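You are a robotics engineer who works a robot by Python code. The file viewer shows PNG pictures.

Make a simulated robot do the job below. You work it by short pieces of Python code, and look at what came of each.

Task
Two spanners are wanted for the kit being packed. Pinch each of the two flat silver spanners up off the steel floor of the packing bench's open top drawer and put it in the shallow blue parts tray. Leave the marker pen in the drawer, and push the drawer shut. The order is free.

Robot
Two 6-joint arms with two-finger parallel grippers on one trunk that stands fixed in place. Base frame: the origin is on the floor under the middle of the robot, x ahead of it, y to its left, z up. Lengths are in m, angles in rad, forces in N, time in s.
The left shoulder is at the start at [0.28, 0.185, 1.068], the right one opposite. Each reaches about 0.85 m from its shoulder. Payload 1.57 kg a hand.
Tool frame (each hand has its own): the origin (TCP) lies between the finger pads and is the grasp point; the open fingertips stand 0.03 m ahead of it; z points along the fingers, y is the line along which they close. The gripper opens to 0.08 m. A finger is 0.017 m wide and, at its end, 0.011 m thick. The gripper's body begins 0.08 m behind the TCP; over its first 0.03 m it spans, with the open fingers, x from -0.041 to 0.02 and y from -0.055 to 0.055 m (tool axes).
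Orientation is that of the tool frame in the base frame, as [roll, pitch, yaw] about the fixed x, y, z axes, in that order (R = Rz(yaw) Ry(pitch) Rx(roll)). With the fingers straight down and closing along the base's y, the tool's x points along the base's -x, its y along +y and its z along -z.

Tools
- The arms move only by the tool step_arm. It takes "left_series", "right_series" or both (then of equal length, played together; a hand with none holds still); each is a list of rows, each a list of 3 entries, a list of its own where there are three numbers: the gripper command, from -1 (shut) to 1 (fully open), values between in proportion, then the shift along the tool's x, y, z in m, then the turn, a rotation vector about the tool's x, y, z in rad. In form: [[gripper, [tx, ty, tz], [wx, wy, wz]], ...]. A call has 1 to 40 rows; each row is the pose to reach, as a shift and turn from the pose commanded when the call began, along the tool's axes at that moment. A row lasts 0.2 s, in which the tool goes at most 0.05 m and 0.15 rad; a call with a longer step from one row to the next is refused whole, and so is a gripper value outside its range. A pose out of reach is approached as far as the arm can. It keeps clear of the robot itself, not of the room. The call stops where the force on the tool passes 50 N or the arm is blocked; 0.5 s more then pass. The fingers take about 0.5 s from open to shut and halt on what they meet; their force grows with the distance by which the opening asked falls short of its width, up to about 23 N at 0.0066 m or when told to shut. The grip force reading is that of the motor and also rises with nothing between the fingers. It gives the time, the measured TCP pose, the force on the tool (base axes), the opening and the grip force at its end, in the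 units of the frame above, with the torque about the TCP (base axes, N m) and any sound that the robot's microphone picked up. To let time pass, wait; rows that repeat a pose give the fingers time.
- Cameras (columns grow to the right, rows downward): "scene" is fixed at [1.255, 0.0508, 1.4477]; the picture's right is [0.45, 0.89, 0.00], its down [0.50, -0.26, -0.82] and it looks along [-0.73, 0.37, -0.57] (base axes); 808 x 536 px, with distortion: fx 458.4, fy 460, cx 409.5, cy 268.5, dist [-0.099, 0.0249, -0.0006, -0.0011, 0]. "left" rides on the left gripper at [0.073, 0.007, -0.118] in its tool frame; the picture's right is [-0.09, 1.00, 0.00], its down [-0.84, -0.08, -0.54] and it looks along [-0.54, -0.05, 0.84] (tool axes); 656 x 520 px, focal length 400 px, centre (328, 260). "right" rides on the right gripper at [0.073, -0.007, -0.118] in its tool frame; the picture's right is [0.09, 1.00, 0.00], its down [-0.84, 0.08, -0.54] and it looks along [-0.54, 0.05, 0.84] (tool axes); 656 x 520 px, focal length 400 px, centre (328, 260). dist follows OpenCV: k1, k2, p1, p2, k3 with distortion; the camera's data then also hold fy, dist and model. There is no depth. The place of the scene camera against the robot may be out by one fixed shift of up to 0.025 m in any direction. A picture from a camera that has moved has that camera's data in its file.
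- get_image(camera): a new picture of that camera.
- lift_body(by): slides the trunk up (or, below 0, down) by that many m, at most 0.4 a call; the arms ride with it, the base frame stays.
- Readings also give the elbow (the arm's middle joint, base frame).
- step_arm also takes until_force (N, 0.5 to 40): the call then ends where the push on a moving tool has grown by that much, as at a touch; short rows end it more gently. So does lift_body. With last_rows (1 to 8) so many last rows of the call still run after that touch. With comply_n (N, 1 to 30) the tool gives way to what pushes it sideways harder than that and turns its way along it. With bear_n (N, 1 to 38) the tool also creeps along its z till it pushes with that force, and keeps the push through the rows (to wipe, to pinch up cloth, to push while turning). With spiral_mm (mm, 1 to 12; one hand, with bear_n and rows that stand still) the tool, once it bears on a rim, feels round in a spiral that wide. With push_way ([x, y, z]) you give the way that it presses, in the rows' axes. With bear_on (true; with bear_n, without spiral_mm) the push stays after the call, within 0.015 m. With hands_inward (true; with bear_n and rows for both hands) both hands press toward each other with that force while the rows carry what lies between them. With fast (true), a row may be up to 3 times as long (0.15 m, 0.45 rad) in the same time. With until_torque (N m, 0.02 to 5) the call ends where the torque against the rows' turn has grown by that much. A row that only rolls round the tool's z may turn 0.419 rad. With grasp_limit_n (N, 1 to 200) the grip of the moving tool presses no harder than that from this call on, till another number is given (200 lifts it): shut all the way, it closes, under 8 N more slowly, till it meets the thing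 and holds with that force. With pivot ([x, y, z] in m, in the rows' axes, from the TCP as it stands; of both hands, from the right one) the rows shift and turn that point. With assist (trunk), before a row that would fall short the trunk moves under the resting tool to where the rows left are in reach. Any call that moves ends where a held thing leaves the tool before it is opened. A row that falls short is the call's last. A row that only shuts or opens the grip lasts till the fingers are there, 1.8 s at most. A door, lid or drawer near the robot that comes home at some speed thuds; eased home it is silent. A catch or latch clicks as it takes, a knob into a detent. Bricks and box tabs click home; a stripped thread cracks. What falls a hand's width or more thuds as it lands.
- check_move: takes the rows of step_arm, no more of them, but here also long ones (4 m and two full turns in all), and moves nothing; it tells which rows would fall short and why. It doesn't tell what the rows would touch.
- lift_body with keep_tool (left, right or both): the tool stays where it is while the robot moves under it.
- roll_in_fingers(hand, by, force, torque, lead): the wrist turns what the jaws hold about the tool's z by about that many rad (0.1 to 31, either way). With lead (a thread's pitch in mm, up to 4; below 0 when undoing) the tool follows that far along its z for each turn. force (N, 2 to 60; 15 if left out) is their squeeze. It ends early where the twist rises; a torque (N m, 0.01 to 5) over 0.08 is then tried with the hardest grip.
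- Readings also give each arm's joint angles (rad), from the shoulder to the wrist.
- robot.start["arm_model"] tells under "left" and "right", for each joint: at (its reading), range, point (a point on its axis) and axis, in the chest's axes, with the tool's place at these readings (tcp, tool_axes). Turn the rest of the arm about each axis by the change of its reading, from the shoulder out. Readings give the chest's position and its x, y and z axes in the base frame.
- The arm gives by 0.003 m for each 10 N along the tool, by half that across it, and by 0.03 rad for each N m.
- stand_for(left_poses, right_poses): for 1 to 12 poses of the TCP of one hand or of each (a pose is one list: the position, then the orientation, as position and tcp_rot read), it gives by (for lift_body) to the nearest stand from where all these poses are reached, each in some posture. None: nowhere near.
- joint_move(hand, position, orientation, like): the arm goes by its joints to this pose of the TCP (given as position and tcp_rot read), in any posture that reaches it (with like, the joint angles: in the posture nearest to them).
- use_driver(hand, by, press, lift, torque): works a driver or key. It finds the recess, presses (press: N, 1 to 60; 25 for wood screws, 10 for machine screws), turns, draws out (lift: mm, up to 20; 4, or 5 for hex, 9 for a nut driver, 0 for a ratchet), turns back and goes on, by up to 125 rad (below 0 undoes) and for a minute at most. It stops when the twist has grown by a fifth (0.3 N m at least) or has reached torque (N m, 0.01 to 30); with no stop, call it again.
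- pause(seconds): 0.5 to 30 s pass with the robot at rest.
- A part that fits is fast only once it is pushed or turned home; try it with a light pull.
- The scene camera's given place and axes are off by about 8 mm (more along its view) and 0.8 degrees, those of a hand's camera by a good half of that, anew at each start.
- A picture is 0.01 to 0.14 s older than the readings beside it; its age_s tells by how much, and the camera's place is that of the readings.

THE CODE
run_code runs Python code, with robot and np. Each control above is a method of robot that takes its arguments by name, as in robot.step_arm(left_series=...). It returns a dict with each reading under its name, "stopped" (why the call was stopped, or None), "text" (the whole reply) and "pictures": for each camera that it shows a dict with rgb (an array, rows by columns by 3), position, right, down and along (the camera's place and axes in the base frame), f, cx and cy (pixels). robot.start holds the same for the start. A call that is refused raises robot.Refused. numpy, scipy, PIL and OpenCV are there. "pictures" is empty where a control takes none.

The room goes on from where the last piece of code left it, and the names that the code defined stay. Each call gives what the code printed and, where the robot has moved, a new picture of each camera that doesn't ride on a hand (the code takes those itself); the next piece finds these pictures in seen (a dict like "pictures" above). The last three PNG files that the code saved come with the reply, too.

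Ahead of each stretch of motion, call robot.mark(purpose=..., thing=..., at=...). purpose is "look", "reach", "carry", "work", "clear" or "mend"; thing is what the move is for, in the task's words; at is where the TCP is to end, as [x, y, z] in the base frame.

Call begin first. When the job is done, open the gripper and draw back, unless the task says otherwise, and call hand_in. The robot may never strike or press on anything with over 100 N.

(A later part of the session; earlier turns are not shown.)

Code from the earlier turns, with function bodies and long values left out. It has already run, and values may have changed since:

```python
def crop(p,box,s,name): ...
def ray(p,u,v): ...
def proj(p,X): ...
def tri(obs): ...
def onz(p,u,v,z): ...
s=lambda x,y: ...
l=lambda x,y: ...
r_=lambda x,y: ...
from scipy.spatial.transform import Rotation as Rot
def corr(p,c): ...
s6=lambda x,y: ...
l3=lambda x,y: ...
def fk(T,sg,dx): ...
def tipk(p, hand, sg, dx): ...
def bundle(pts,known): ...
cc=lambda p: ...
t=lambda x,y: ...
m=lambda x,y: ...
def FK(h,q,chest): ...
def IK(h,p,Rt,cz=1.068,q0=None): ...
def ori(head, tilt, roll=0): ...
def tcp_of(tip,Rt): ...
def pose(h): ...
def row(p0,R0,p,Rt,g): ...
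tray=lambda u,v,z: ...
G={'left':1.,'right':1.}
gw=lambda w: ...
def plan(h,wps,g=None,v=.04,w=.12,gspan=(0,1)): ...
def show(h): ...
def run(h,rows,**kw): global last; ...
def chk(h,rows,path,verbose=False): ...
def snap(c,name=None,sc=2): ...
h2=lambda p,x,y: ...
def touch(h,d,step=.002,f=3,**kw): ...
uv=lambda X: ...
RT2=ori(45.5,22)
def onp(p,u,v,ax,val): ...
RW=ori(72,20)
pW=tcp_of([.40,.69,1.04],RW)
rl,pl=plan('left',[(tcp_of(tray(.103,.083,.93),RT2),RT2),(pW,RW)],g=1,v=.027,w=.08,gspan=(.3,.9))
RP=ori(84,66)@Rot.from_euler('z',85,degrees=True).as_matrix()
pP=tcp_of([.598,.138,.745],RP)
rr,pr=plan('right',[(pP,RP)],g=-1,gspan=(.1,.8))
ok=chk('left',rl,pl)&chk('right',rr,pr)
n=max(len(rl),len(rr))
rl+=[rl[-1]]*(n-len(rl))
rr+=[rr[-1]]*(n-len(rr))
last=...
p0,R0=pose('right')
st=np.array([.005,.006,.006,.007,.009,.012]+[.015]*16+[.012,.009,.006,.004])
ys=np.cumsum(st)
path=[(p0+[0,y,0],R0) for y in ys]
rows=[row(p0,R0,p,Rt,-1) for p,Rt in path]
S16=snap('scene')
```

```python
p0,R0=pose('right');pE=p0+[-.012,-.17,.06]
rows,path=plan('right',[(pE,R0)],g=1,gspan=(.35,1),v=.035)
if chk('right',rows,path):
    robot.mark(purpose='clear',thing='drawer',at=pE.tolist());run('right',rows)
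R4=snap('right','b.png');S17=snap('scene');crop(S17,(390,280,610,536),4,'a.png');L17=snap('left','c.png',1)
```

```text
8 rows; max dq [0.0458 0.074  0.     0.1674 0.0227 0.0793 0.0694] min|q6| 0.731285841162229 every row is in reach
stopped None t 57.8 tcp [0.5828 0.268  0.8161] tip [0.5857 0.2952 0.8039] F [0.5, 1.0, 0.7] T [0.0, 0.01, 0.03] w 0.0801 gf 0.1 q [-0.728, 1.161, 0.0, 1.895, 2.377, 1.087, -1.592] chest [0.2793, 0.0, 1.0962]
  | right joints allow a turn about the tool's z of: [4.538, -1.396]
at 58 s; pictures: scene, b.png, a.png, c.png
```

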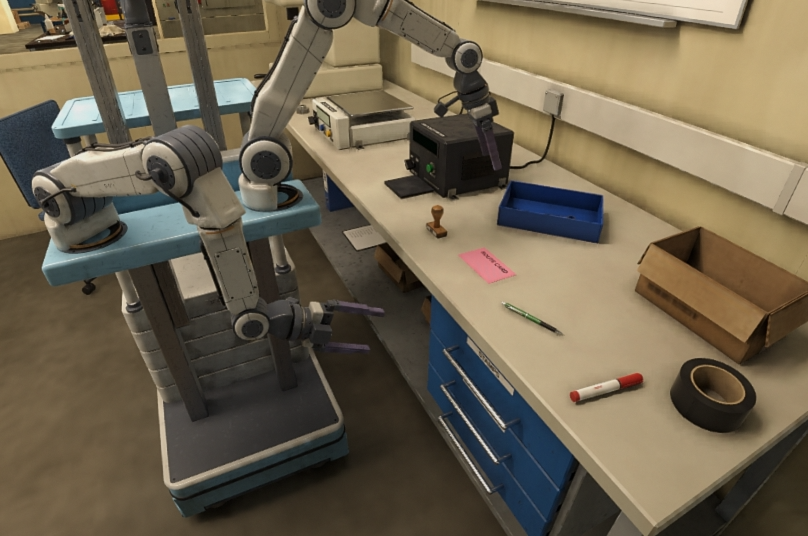

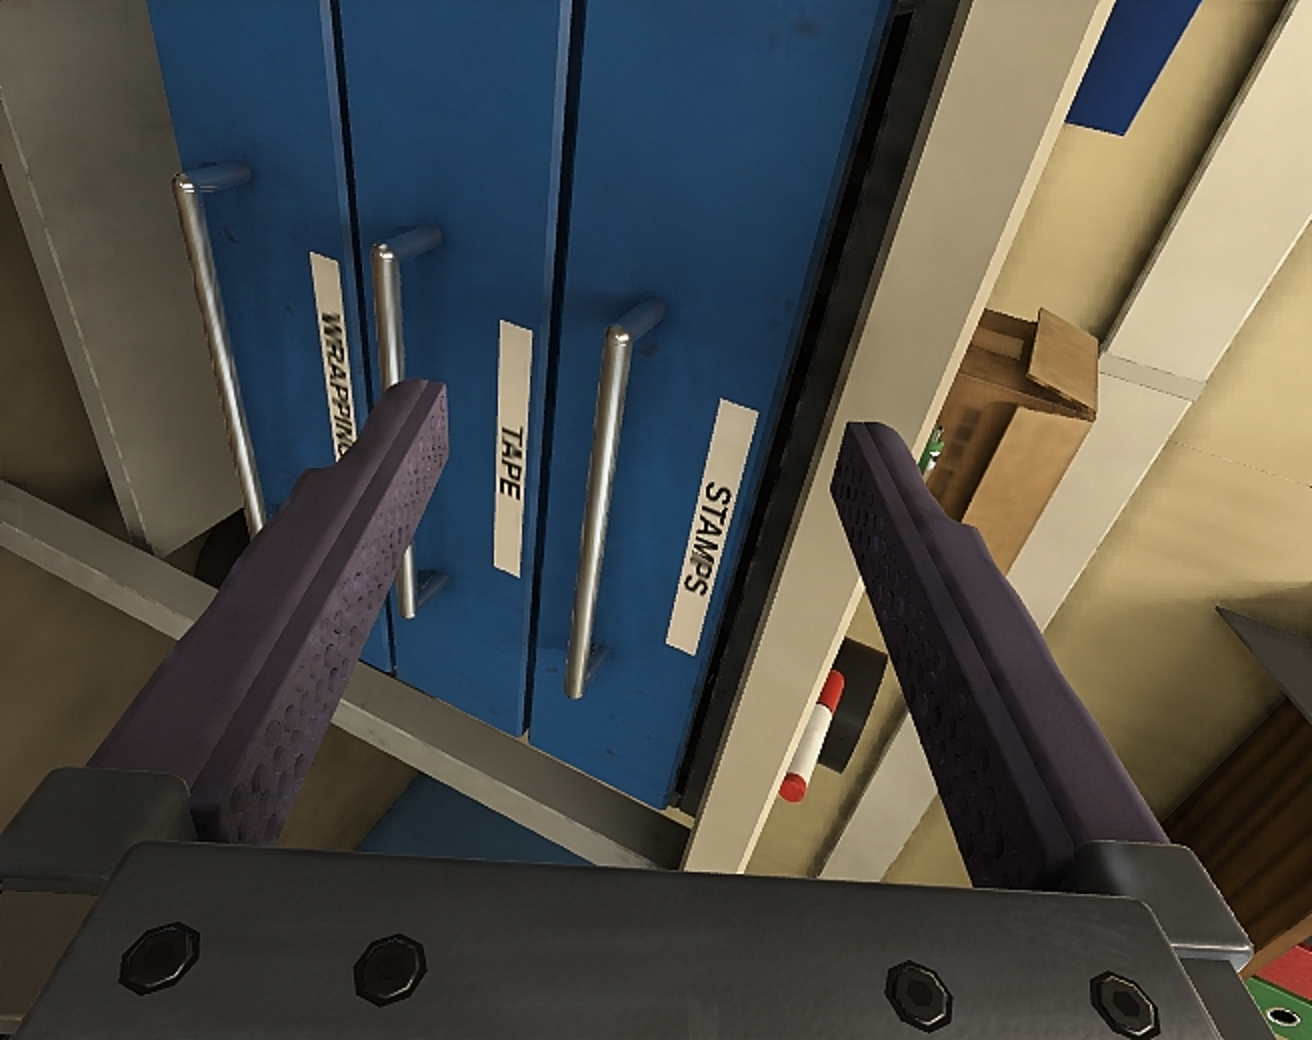

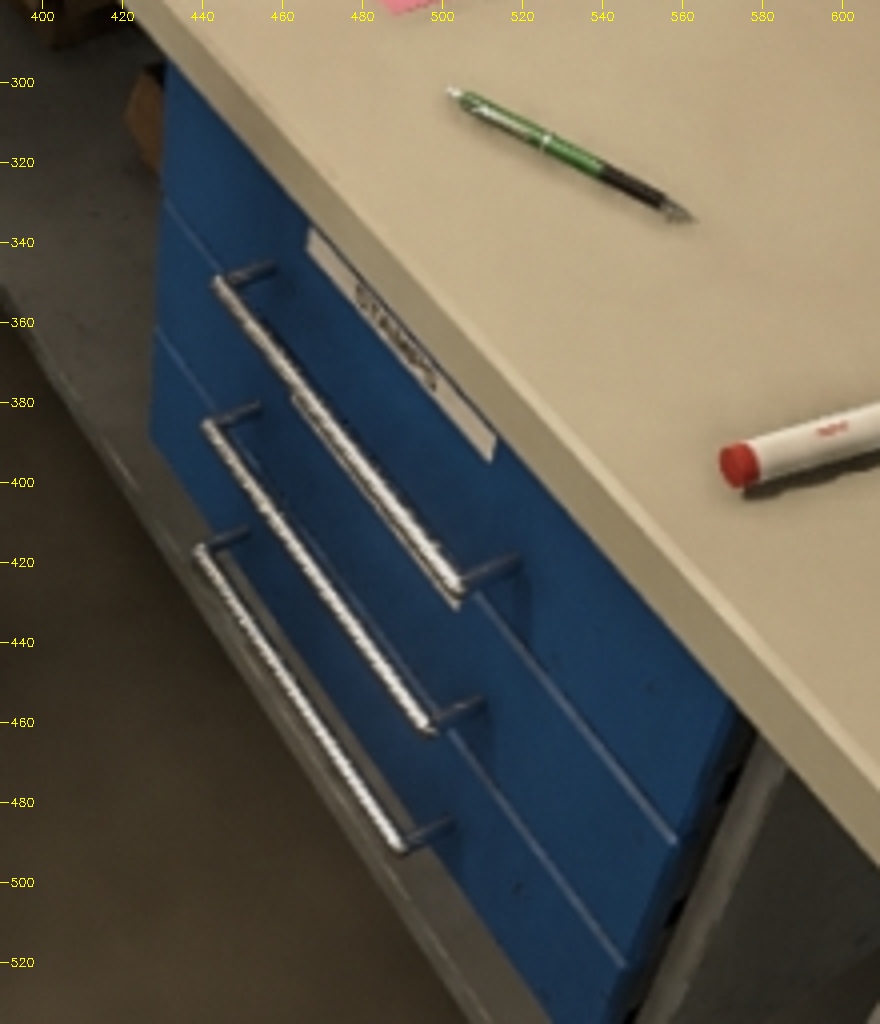

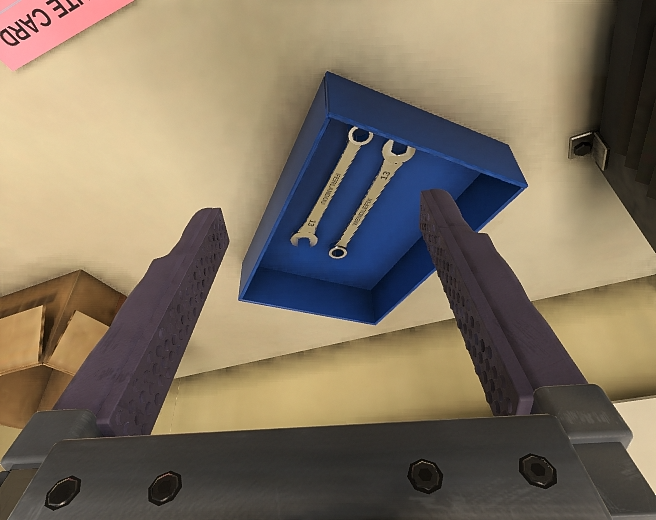

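Request:
hand_in()

```text
Handed in.
```

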